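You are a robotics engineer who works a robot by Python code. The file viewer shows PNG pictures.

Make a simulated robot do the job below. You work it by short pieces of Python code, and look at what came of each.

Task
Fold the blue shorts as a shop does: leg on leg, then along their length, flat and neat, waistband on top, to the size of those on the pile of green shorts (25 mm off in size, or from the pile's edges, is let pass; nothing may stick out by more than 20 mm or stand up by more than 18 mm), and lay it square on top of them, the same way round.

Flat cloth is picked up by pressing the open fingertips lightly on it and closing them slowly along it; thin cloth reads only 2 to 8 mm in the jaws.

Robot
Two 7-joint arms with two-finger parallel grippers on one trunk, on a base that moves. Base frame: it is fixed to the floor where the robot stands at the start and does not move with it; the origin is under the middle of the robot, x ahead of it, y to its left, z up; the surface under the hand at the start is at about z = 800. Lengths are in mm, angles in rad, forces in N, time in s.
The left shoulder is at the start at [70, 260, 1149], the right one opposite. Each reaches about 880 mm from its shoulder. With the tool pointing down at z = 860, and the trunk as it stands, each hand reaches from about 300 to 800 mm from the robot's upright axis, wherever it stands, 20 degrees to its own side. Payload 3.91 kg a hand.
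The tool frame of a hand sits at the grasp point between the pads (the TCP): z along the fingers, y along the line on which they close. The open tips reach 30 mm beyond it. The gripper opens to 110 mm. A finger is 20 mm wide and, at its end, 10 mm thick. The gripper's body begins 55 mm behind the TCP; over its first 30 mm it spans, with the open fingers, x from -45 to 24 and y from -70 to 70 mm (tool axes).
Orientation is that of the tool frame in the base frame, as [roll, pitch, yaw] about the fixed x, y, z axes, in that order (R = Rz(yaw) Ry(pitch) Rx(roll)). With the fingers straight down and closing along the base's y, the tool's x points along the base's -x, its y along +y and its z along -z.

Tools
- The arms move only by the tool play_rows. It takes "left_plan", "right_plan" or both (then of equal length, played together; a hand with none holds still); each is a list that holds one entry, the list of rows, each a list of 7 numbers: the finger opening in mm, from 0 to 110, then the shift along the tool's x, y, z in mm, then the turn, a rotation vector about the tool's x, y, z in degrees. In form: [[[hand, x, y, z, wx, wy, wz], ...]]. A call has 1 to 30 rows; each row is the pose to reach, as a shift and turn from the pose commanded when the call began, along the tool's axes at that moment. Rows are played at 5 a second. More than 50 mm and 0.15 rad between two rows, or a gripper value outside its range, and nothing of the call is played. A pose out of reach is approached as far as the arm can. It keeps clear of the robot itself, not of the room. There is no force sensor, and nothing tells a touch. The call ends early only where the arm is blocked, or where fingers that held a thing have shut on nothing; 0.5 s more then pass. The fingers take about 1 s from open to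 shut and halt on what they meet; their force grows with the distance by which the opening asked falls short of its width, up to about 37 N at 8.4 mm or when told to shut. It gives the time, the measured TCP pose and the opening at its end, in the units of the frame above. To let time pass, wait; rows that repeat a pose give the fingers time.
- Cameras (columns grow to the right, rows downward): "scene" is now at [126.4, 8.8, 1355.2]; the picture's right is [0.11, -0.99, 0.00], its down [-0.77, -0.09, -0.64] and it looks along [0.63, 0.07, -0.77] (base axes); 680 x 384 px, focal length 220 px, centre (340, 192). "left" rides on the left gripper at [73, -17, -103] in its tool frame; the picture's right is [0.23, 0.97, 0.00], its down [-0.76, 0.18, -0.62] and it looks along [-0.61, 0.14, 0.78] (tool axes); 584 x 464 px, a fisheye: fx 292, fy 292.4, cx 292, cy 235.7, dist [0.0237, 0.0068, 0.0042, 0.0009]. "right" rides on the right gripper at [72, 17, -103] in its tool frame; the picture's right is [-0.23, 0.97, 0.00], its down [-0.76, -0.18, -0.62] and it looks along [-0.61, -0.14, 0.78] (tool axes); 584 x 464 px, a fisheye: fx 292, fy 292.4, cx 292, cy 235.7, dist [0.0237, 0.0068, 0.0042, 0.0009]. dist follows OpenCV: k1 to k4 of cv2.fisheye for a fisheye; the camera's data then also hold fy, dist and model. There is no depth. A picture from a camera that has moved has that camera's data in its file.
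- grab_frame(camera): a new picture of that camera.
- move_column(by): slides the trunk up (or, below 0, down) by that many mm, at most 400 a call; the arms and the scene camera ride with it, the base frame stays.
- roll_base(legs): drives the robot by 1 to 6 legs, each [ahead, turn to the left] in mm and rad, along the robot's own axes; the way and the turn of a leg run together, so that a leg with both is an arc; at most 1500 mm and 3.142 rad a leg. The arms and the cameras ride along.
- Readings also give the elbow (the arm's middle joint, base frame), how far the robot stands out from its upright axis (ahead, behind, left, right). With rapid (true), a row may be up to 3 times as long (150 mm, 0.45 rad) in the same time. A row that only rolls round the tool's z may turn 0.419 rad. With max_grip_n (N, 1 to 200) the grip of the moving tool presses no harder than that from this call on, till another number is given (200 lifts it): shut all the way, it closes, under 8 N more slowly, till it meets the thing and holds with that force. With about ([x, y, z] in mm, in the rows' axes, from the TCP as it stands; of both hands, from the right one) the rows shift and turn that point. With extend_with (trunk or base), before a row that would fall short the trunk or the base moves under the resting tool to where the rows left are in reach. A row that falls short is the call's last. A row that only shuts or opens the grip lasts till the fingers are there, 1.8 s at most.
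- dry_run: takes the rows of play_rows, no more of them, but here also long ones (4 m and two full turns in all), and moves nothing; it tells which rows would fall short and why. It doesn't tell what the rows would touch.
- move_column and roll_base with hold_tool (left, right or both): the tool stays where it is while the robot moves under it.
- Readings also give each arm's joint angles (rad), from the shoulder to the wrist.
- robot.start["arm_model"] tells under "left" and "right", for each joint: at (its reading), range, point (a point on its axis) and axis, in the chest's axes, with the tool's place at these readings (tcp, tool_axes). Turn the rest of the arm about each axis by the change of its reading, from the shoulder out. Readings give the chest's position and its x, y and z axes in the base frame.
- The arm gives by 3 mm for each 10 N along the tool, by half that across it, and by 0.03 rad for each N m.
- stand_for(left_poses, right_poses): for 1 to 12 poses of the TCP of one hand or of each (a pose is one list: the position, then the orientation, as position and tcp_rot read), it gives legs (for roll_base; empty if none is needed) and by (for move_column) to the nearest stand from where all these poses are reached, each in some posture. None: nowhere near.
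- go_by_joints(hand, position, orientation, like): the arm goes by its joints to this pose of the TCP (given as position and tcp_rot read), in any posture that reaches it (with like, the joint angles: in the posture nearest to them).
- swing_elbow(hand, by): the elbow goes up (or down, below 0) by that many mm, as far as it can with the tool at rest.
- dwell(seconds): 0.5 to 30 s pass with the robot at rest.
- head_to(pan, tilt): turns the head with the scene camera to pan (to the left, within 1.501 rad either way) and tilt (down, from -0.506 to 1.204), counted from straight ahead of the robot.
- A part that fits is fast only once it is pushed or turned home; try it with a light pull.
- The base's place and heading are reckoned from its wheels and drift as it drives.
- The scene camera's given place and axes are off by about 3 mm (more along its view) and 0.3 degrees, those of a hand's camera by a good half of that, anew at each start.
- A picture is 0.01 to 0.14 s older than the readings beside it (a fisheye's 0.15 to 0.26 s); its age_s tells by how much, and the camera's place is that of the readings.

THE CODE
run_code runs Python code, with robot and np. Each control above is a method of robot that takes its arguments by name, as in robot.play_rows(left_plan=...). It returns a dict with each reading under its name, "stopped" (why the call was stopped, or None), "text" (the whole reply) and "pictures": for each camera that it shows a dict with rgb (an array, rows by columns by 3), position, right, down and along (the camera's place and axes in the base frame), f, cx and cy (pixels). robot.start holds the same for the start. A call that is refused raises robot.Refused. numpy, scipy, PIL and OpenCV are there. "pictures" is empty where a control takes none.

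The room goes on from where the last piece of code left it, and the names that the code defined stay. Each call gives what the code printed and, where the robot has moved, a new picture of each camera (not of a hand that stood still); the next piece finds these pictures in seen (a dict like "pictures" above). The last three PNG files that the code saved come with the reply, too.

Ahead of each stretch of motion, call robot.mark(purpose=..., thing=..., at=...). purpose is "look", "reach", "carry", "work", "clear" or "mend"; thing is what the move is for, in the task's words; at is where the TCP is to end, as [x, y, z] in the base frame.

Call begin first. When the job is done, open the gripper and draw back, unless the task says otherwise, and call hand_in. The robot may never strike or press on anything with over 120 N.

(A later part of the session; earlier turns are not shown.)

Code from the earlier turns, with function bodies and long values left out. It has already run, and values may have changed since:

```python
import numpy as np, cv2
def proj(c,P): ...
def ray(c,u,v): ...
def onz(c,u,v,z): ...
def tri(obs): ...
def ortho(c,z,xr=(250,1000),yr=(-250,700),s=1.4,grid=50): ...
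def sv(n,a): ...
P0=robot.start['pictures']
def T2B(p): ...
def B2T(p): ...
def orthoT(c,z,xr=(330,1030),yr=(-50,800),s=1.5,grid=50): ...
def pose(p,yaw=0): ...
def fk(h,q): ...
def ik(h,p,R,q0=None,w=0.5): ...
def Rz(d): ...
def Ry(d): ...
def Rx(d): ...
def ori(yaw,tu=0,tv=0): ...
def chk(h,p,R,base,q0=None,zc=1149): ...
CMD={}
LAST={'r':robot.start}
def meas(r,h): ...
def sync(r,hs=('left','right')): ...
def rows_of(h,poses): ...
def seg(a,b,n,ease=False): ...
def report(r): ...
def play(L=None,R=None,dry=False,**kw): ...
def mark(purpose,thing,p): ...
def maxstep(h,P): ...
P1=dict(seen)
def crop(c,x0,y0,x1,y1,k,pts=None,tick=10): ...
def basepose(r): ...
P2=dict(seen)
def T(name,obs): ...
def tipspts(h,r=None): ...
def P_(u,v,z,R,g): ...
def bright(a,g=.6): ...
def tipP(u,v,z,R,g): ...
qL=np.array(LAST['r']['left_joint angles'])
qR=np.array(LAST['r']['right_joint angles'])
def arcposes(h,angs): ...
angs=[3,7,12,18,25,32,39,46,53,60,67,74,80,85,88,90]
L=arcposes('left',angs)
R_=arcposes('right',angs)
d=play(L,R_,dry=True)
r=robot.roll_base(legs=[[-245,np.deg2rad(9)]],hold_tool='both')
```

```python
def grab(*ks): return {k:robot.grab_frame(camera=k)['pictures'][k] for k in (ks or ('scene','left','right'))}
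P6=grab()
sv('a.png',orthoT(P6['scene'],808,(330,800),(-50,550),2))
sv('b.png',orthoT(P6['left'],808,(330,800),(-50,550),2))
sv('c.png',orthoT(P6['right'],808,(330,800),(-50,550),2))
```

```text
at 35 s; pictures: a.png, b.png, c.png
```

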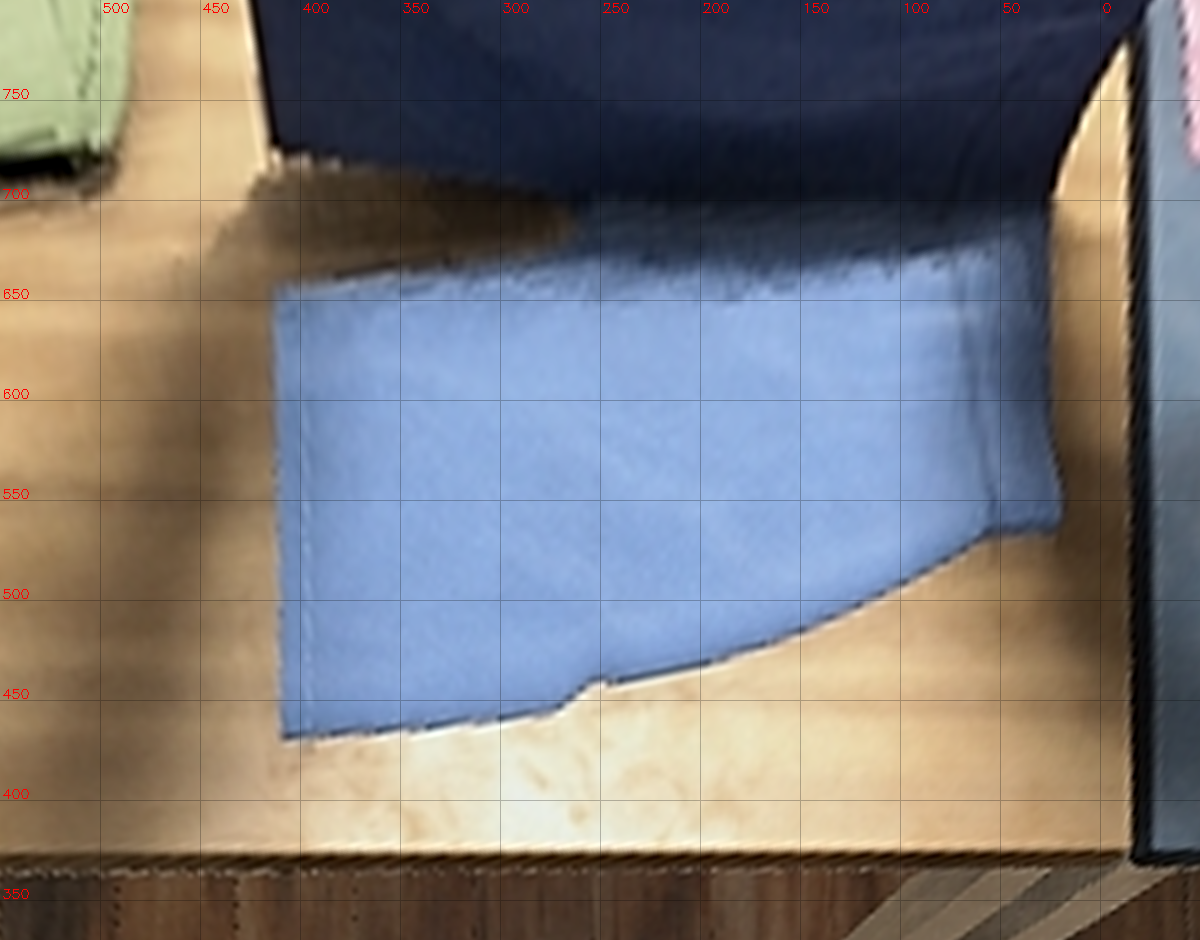

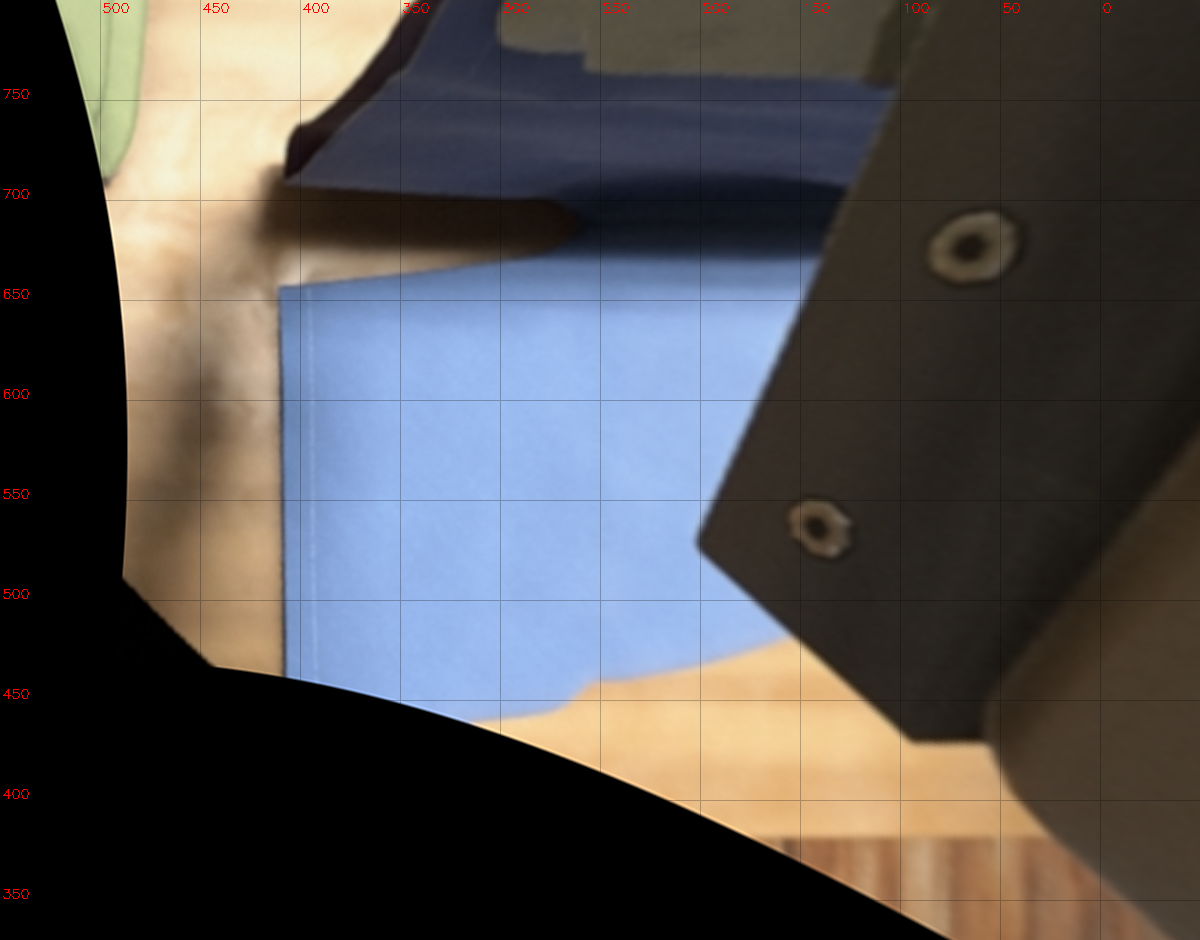

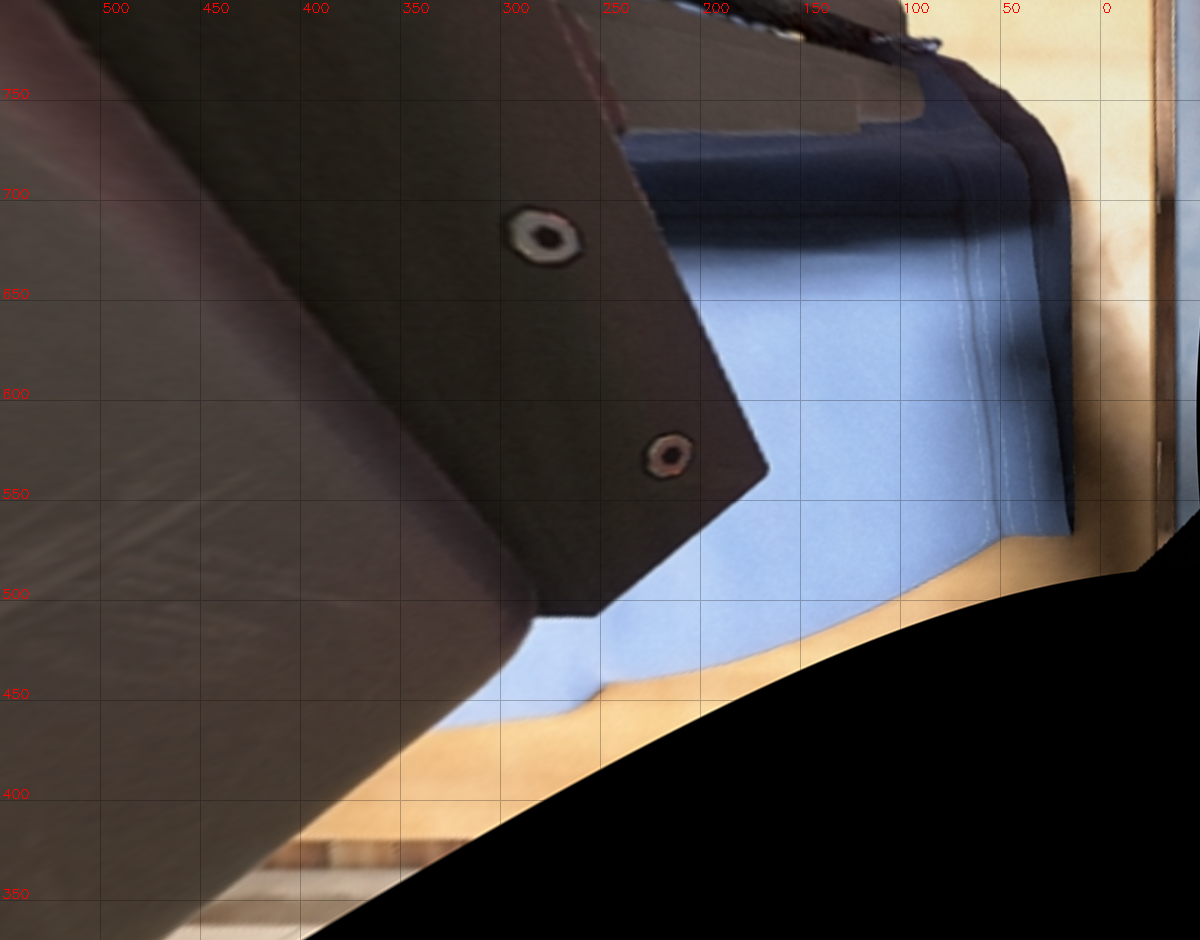

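```python
def arc2(h,angs,tilt):
    o=[]
    for a in angs:
        f=(a-90)/90;s=np.sin(np.deg2rad(a));c=np.cos(np.deg2rad(a))
        if h=='left': Ra,Rb,uc,va,vb,yaw=208,229,690,396.5,394,-90
        else: Ra,Rb,uc,va,vb,yaw=116,130,695,37.7,35,90
        Rr=Ra+(Rb-Ra)*f**1.5
        o.append(tipP(uc+Rr*c,va+(vb-va)*f,806+Rr*s+15*f**2,ori(yaw,25+(tilt-25)*f),0))
    return o
angs=[93,97,102,108,114,120,126,132,138,144,150,156,162,167,172,176,180]
for tilt in (45,35):
    L=arc2('left',angs,tilt);R_=arc2('right',angs,tilt)
    print(maxstep('left',L),maxstep('right',R_));d=play(L,R_,dry=True)
    ex=[tipP(461-s,394,821+s*.3,ori(-90,tilt),25) for s in (20,45)]
    d=play(L+ex,None,dry=True)
```

```text
(np.float64(22.6), 0.023) (np.float64(12.9), 0.023)
every row is in reach
left hand would fall short: row 18, 19 (row 18: joint 2, 5 at its end (1 is at the shoulder); short by 12.0 mm and 0.0 rad; the last pose is in reach with the trunk moved by 100.0 mm; with extend_with the robot looks for a place from which the rows are in reach)
(np.float64(22.3), 0.012) (np.float64(12.5), 0.012)
every row is in reach
every row is in reach
at 35 s; pictures: scene
```

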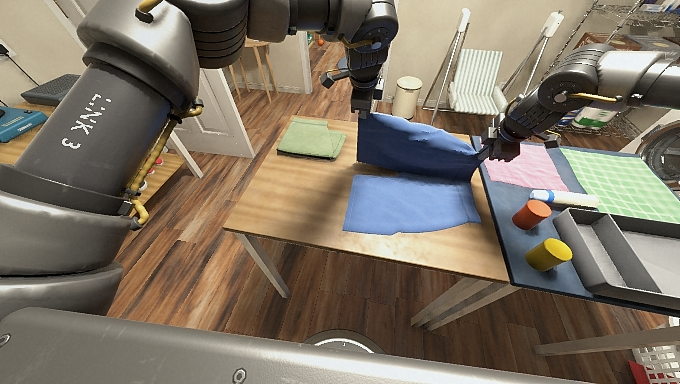

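```python
T('red top',[(P1['right'],371,52),(P1['scene'],452.5,206.5),(P0['right'],222,84)])
T('yellow top',[(P1['right'],475,97),(P1['scene'],449,245)])
print(B2T(onz(P1['right'],371,81,880)),B2T(onz(P1['right'],475,122,880)))
L=arc2('left',angs,40);R_=arc2('right',angs,40)
for p,R,g in R_[-6:]: print(p+R@[72,17,-103])
sv('a.png',crop(P2['scene'],430,40,520,160,8))
```

```text
red top [ 561.76 -103.33  869.64] [array([-0.9,  0.4]), array([1.7, 0.3]), array([ 3.6, -0.6])]
yellow top [ 438.7  -102.5   870.21] [array([-0.5,  0.6]), array([0.4, 0.2])]
[555.23 -78.01 880.  ] [431.96 -79.08 880.  ]
[489.07 -36.28 962.43]
[481.53 -36.46 950.53]
[476.17 -36.61 940.18]
[471.7  -36.76 929.51]
[468.79 -36.88 920.8 ]
[466.49 -37.   911.96]
at 35 s; pictures: a.png
```

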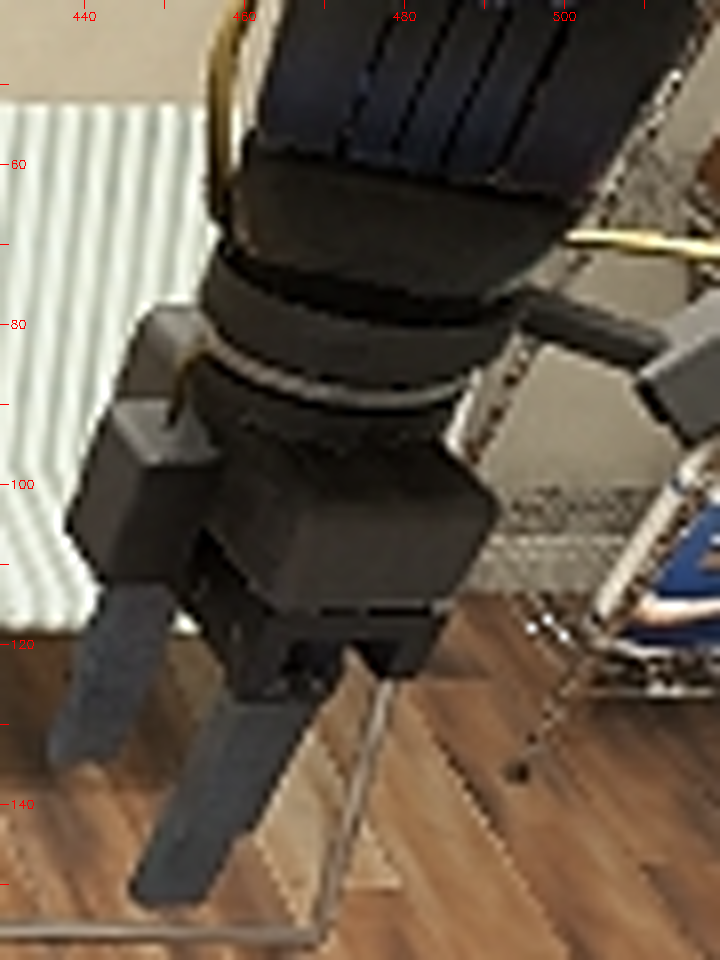

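```python
mark('work','blue shorts',L[-1][0]);r=play(L,R_)
```

```text
t 38.9 stopped None base [93.8, 319.8, -0.202] chest [93.2, 317.6, 1149.4]
left [441.2 394.  844. ] cmd [441.7 394.  844. ] angerr 0.2 gap 2.7 [1.82, -0.3, -2.238, 2.159, -1.339, -0.688, 2.445] elbow [ 403.  493. 1218.]
right [545.   34.7 844.3] cmd [545.7  35.  844. ] angerr 0.2 gap 4.2 [1.7, 0.941, -2.142, 2.199, -0.859, -0.859, 1.127] elbow [ 361. -189. 1164.]
at 39 s; pictures: scene, right, left
```

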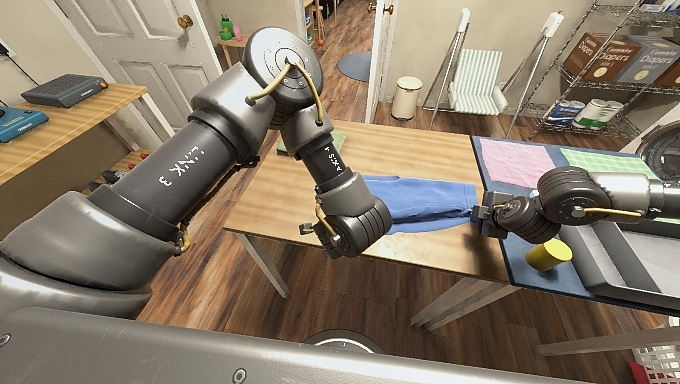

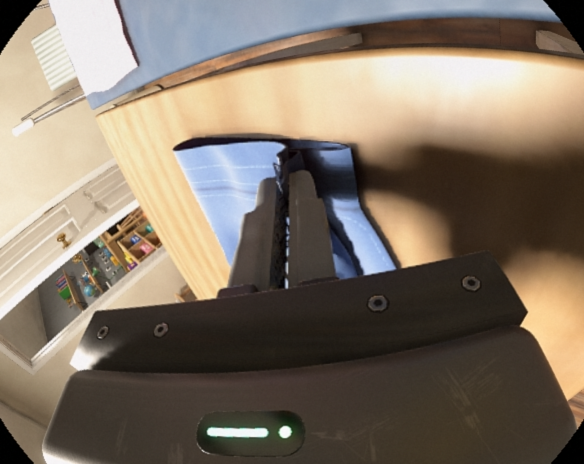

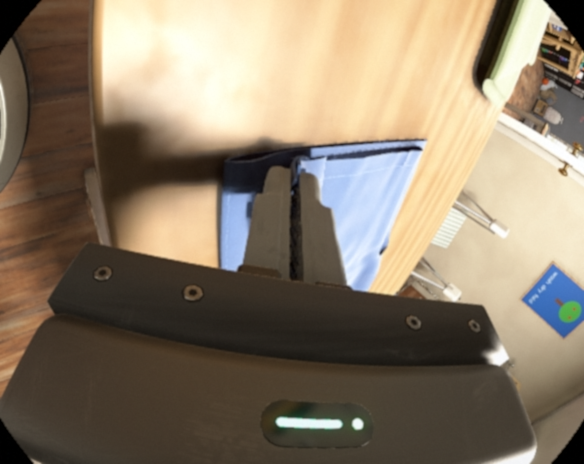

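```python
P7=dict(seen)
sv('a.png',bright(crop(P7['left'],200,110,440,300,5),.8))
sv('b.png',bright(crop(P7['right'],160,110,420,300,5),.8))
sv('c.png',bright(crop(P7['scene'],350,160,500,250,9),.8))
```

```text
at 39 s; pictures: a.png, b.png, c.png
```

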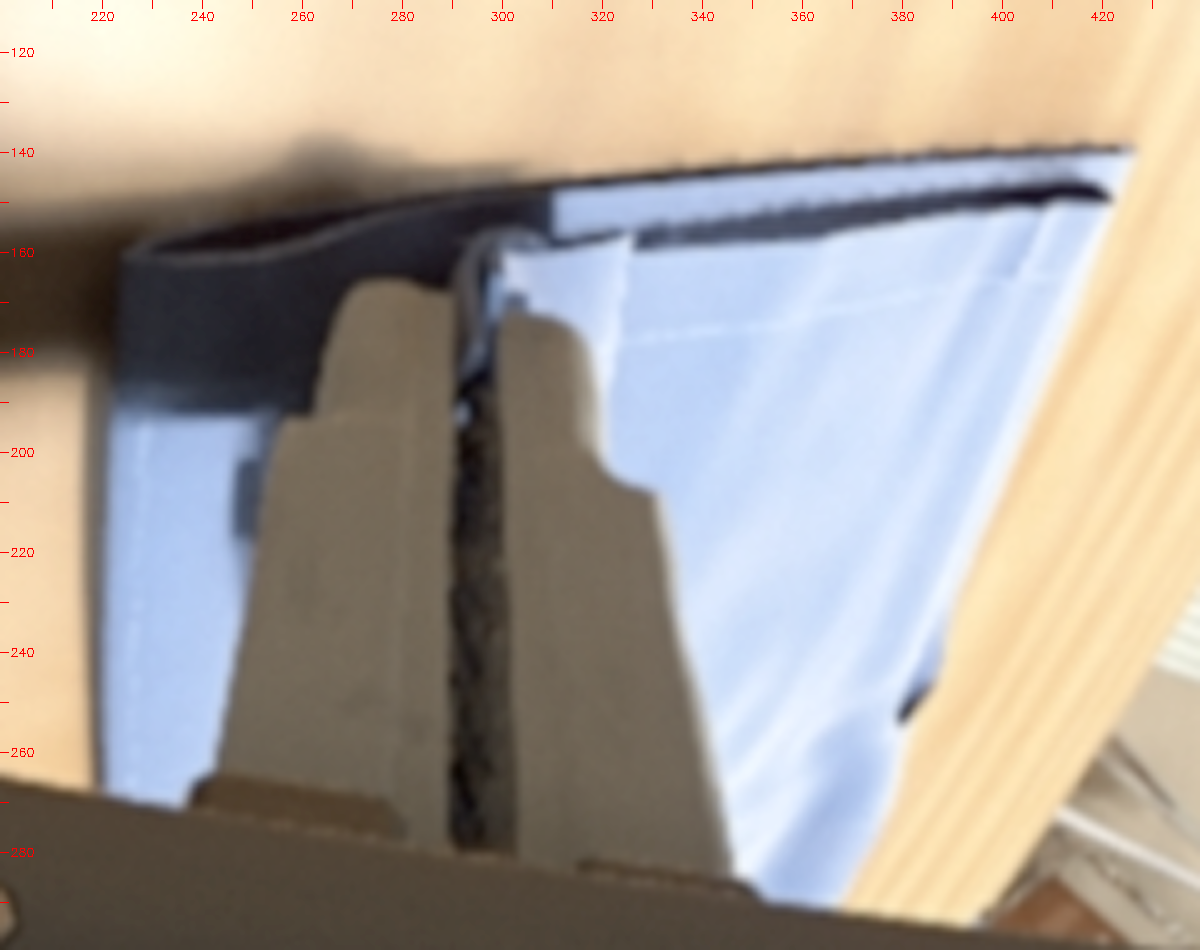

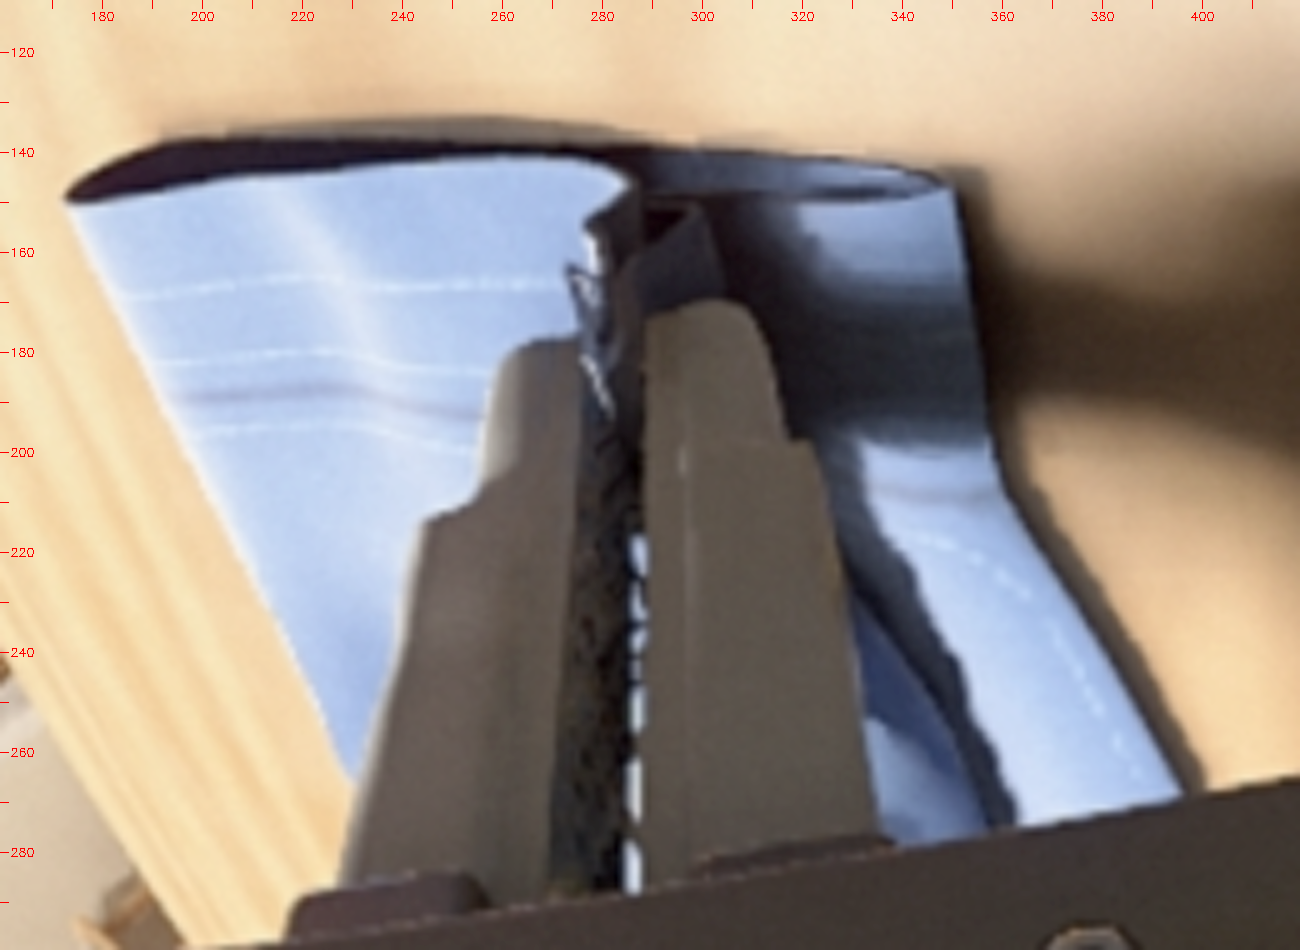

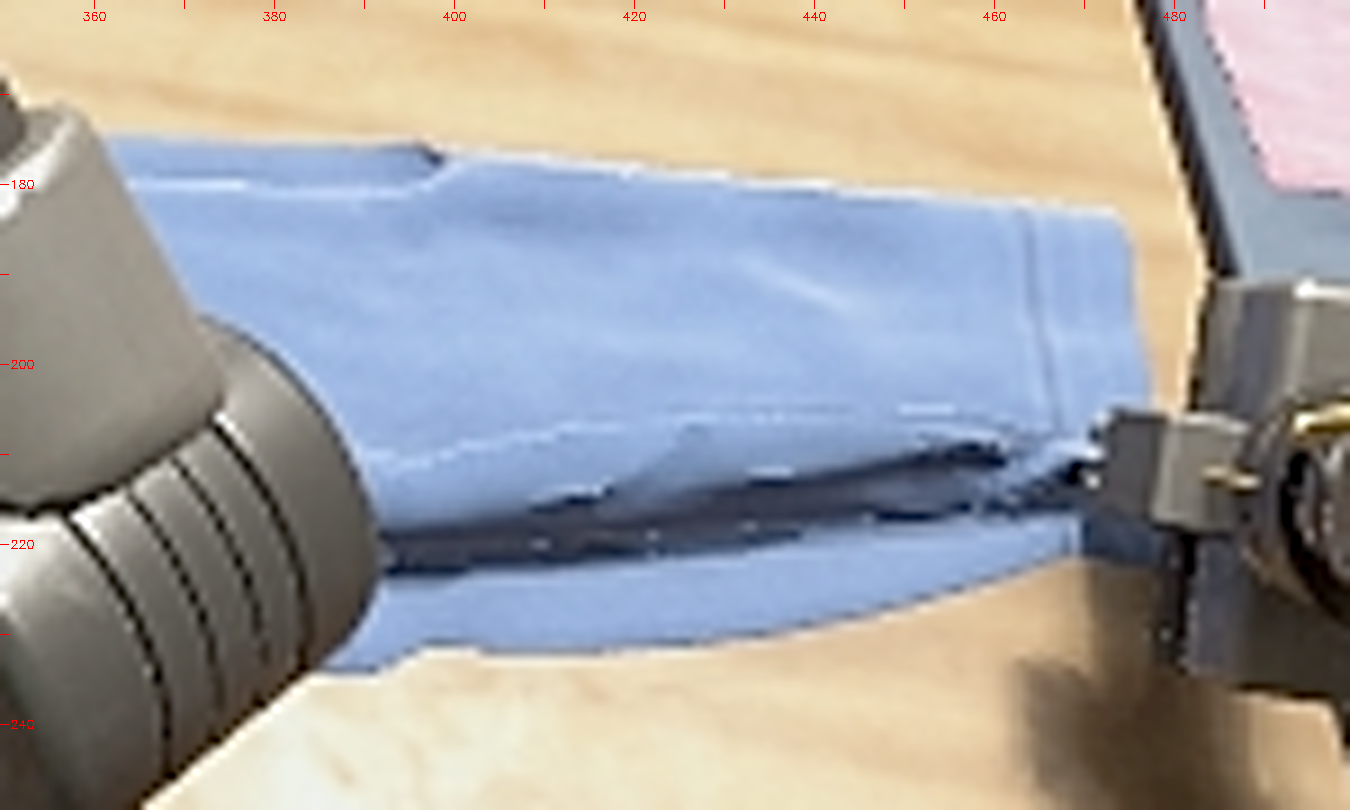

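```python
def Z(c,u,v,z): return B2T(onz(c,u,v,z))
c=P7['left'];print('low outer',Z(c,224,161,806),'low inner',Z(c,426,139,805),'up inner',Z(c,421,149,812))
c=P7['right'];print('low waist corner',Z(c,350,147,810),'fold at waist',Z(c,172,149,815))
c=P7['scene']
for uv,z in [((362,175),805),((362,180.5),812),((398,177),808),((440,180),815),((474,184),815),((420,207),835),((420,221),818),((420,231.5),806)]:print(uv,Z(c,*uv,z))
```

```text
low outer [427.03 407.09 806.  ] low inner [648.82 410.97 805.  ] up inner [628.71 403.89 812.  ]
low waist corner [531.62  13.46 810.  ] fold at waist [701.94  22.6  815.  ]
(362, 175) [658.81 384.43 805.  ]
(362, 180.5) [626.65 380.4  812.  ]
(398, 177) [671.53 262.24 808.  ]
(440, 180) [679.07 125.49 815.  ]
(474, 184) [683.25  17.47 815.  ]
(420, 207) [535.97 199.35 835.  ]
(420, 221) [499.01 195.55 818.  ]
(420, 231.5) [471.82 192.9  806.  ]
at 39 s; pictures: none, as the robot has not moved
```

```python
def tipof(h):
    p,R,g=CMD[h];return p+30*R[:,2]
def easef(n): 
    t=np.arange(1,n+1)/n;return 0.4*t+0.6*t*t*(3-2*t)
fs=easef(13)
tl,tr=tipof('left'),tipof('right')
L=[tipP(*(tl+(np.array([703,396.5,1011])-tl)*f+np.array([-6,0,6])*np.sin(np.pi*f)),ori(-90,40),0) for f in fs]
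R_=[tipP(*(tr+(np.array([706,36,918])-tr)*f+np.array([-4,0,4])*np.sin(np.pi*f)),ori(90,40),0) for f in fs]
print(maxstep('left',L),maxstep('right',R_))
d=play(L,R_,dry=True)
if 'every row' in d['text']:
    mark('mend','blue shorts',L[-1][0]);r=play(L,R_)
```

```text
(np.float64(30.7), 0.0) (np.float64(17.1), 0.0)
every row is in reach
t 42.1 stopped None base [93.8, 319.8, -0.202] chest [93.3, 317.5, 1149.7]
left [ 684.2  396.2 1034.7] cmd [ 683.7  396.5 1034. ] angerr 0.2 gap 2.7 [2.04, -0.045, -2.073, 1.353, -0.99, -0.11, 1.346] elbow [ 390.  583. 1307.]
right [686.4  36.5 941.2] cmd [686.7  36.  941. ] angerr 0.1 gap 4.2 [1.868, 0.806, -2.046, 1.756, -0.895, -0.436, 0.955] elbow [ 387. -150. 1219.]
at 42 s; pictures: scene, right, left
```

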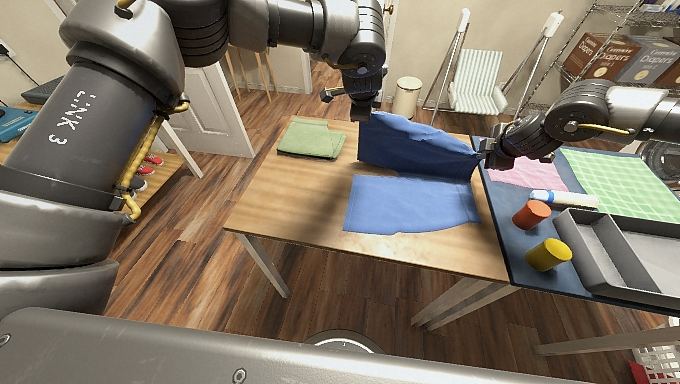

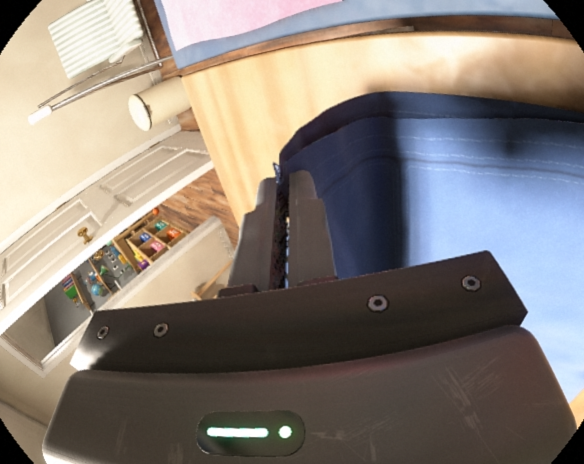

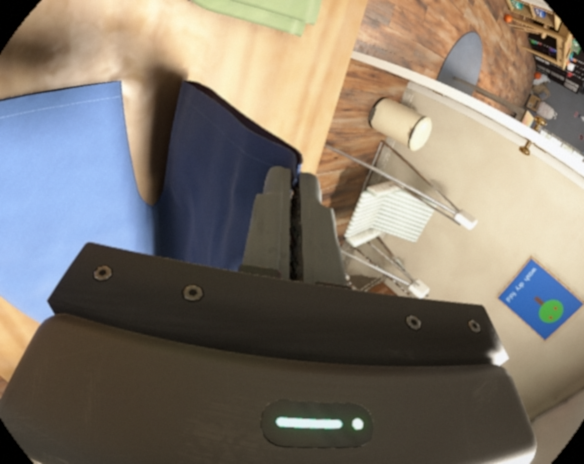

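```python
fs=easef(18)
tl,tr=tipof('left'),tipof('right')
L=[tipP(*(tl+(np.array([462,395,820])-tl)*f+np.array([-9,0,7])*np.sin(np.pi*f**.6)),ori(-90,40),0) for f in fs]
R_=[tipP(*(tr+(np.array([566,35,822])-tr)*f+np.array([-4,0,3])*np.sin(np.pi*f**.6)),ori(90,40),0) for f in fs]
print(maxstep('left',L),maxstep('right',R_))
d=play(L,R_,dry=True)
if 'every row' in d['text']:
    mark('mend','blue shorts',L[-1][0]);r=play(L,R_)
```

```text
(np.float64(22.0), 0.0) (np.float64(12.1), 0.0)
every row is in reach
t 48.5 stopped None base [93.8, 319.8, -0.202] chest [93.3, 317.4, 1149.5]
left [442.5 394.2 843. ] cmd [442.7 395.  843. ] angerr 0.2 gap 2.7 [1.815, -0.297, -2.238, 2.154, -1.339, -0.689, 2.436] elbow [ 404.  495. 1217.]
right [546.7  34.5 845.3] cmd [546.7  35.  845. ] angerr 0.0 gap 4.2 [1.702, 0.942, -2.142, 2.196, -0.852, -0.857, 1.121] elbow [ 360. -190. 1165.]
at 49 s; pictures: scene, right, left
```

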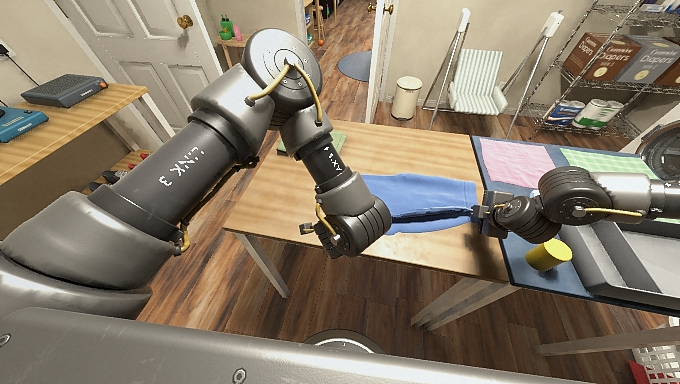

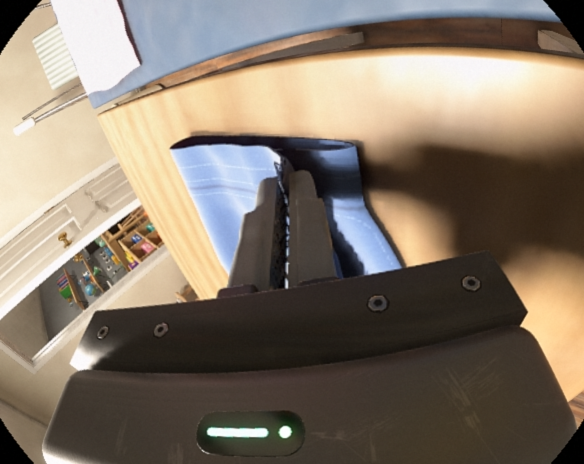

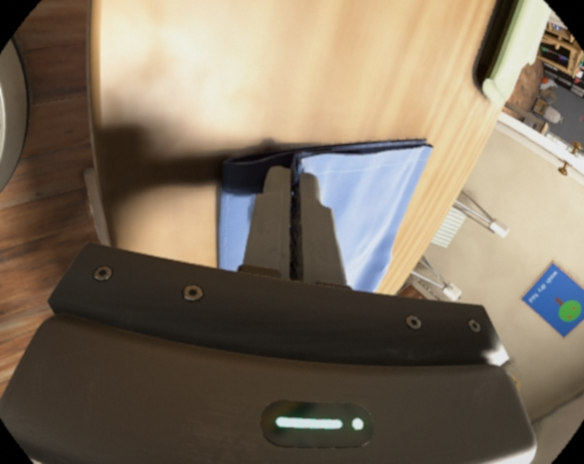

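```python
P8=dict(seen)
sv('a.png',bright(crop(P8['left'],200,110,440,300,5),.8))
sv('b.png',bright(crop(P8['right'],160,110,420,300,5),.8))
sv('c.png',bright(crop(P8['scene'],350,160,500,250,9),.8))
c=P8['left'];print('low outer',Z(c,223,161,806),'up inner',Z(c,433,146,812))
c=P8['right'];print('low waist corner',Z(c,356,145,810),'fold at waist',Z(c,170,148,815))
```

```text
low outer [427.32 408.13 806.  ] up inner [654.84 407.69 812.  ]
low waist corner [530.36  12.13 810.  ] fold at waist [710.36  22.21 815.  ]
at 49 s; pictures: a.png, b.png, c.png
```

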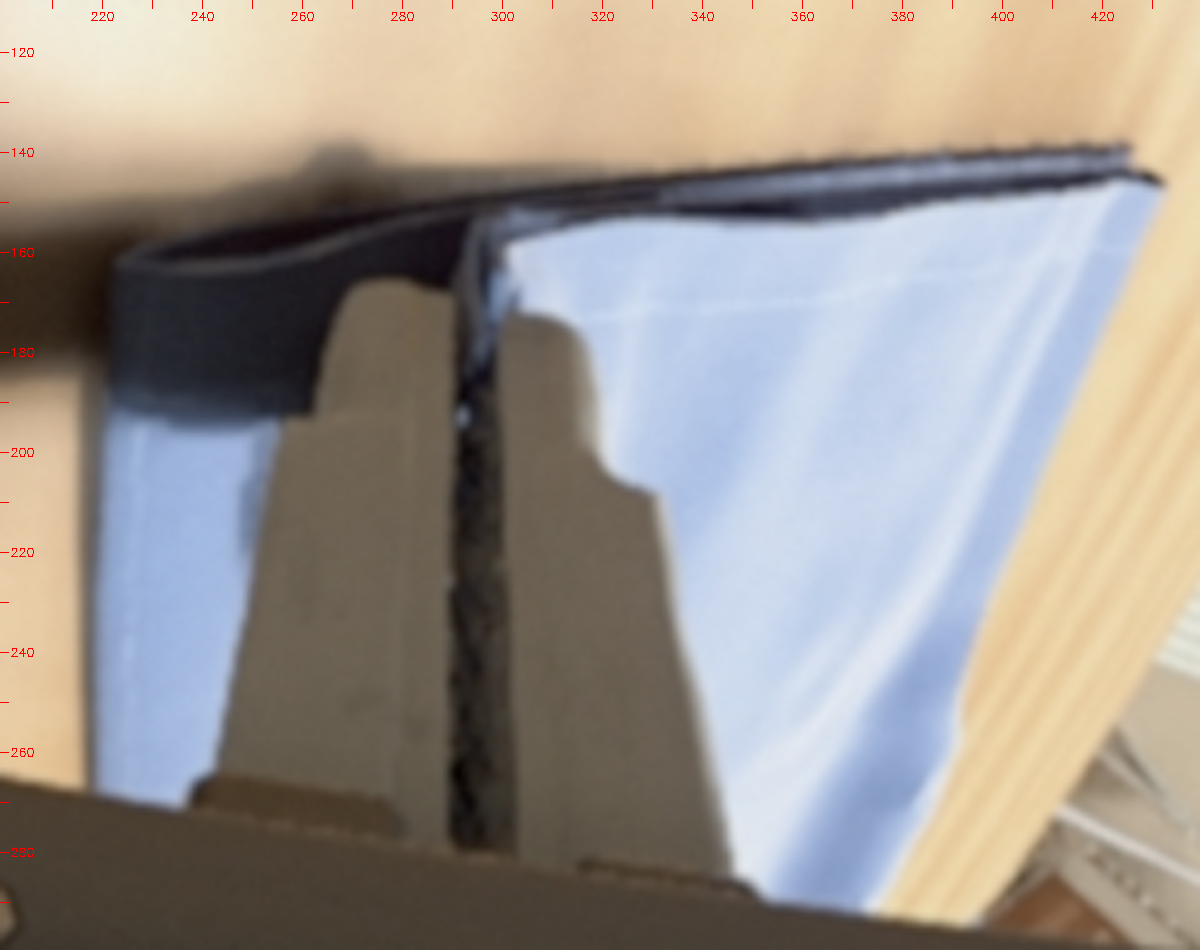

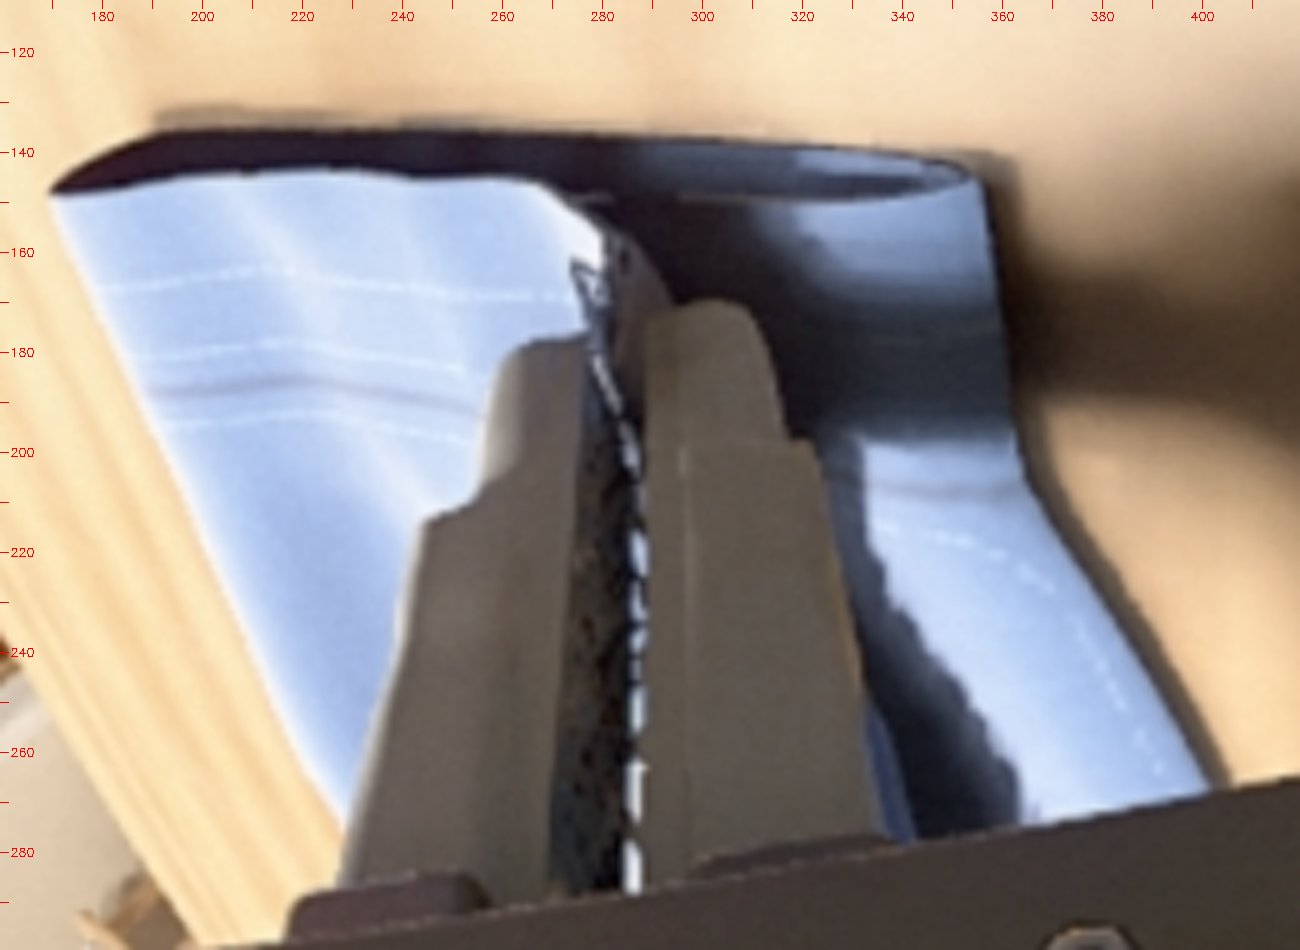

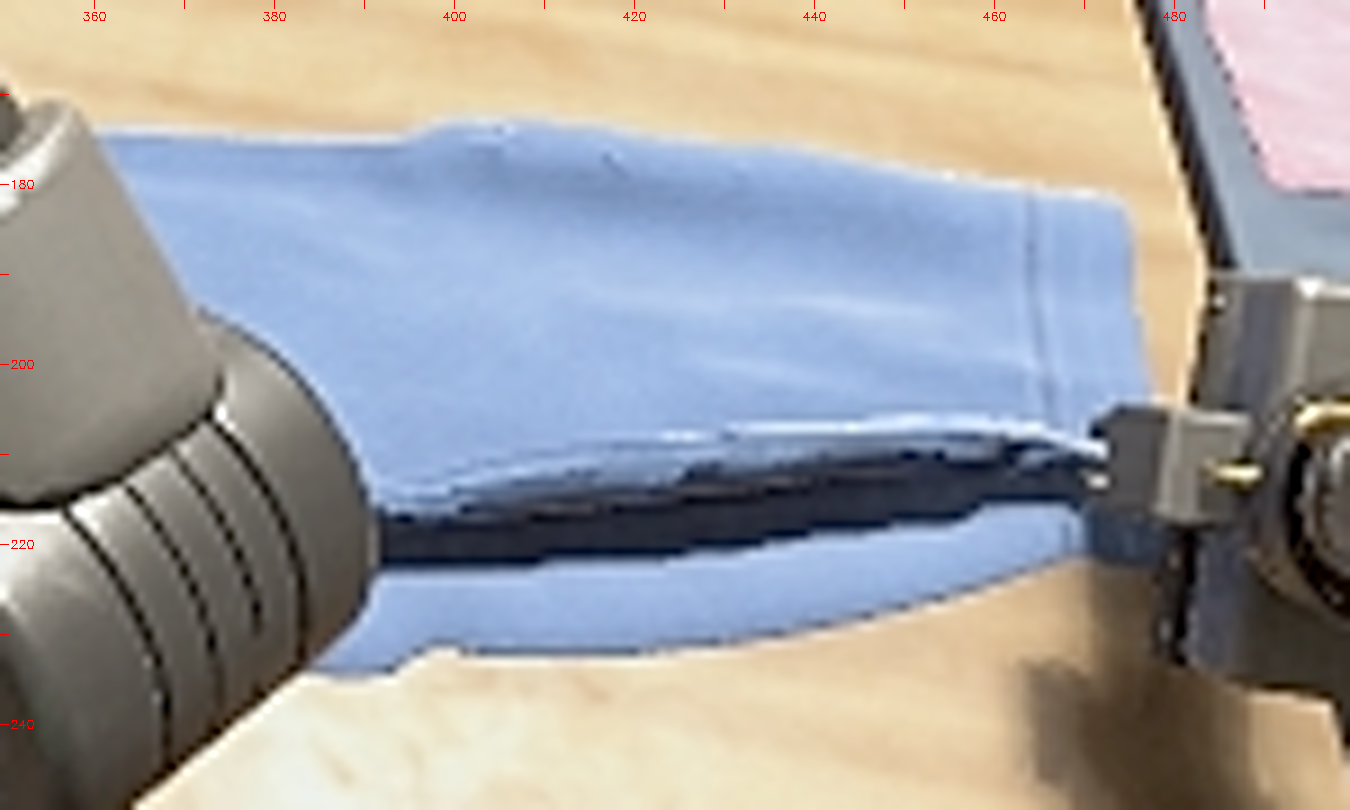

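```python
def rel(h,u,v,z,yaw,endp):
    o=[tipP(u,v,z,ori(yaw,40),13)]
    for s,dz,t,g in [(4,1,39,13),(11,2,37,13),(19,3,35,16),(28,4,33,16),(37,5,31,19),(45,9,28,22),(50,22,24,30)]:
        o.append(tipP(u-s,v,z+dz,ori(yaw,t),g))
    return o+seg(o[-1],endp,6,False)
L=rel('left',462,395,820,-90,P_(490,430,990,ori(-105,0),60))
R_=rel('right',566,35,822,90,P_(520,60,990,ori(70,0),60))
print(maxstep('left',L),maxstep('right',R_))
d=play(L,R_,dry=True)
if 'every row' in d['text']:
    mark('clear','blue shorts',L[-1][0]);r=play(L,R_)
```

```text
(np.float64(25.8), 0.082) (np.float64(20.4), 0.091)
every row is in reach
t 52.2 stopped None base [93.7, 319.8, -0.202] chest [93.1, 317.5, 1149.6]
left [489.9 429.9 991. ] cmd [490. 430. 990.] angerr 0.3 gap 59.7 [2.079, 0.106, -1.97, 1.737, -1.15, 0.44, 1.269] elbow [ 380.  638. 1323.]
right [519.7  60.4 990. ] cmd [520.  60. 990.] angerr 0.3 gap 60.3 [2.162, 0.707, -2.131, 1.934, -1.276, 0.354, 1.593] elbow [ 373. -123. 1306.]
at 52 s; pictures: scene, right, left
```

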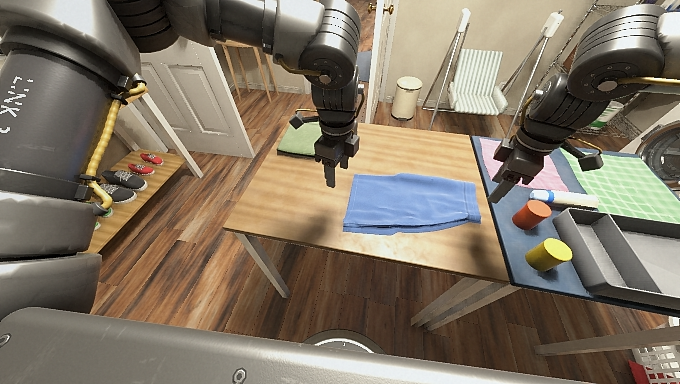

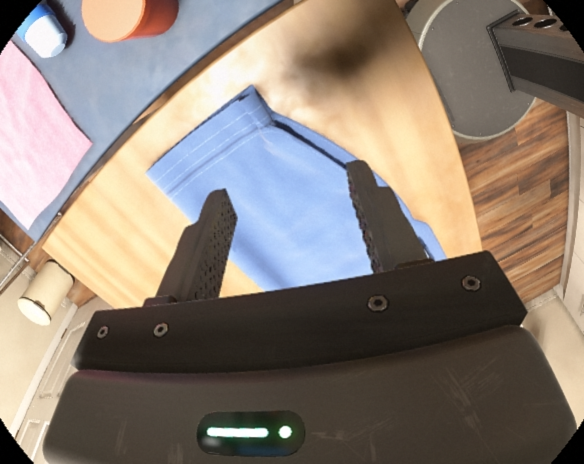

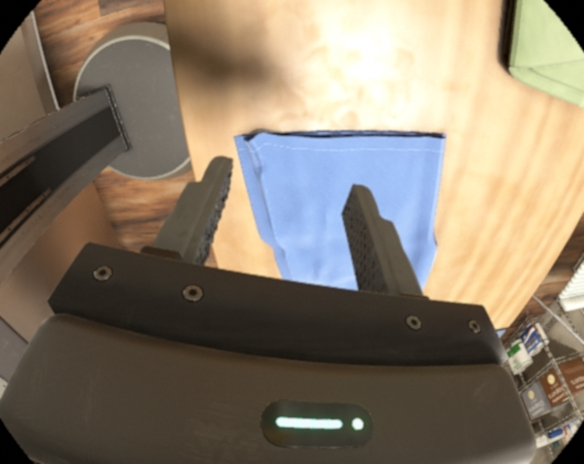

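```python
P9=dict(seen)
sv('a.png',orthoT(P9['scene'],812,(380,760),(-30,470),2.6))
sv('b.png',orthoT(P9['left'],812,(380,760),(-30,470),2.6))
sv('c.png',orthoT(P9['right'],812,(380,760),(-30,470),2.6))
```

```text
at 52 s; pictures: a.png, b.png, c.png
```

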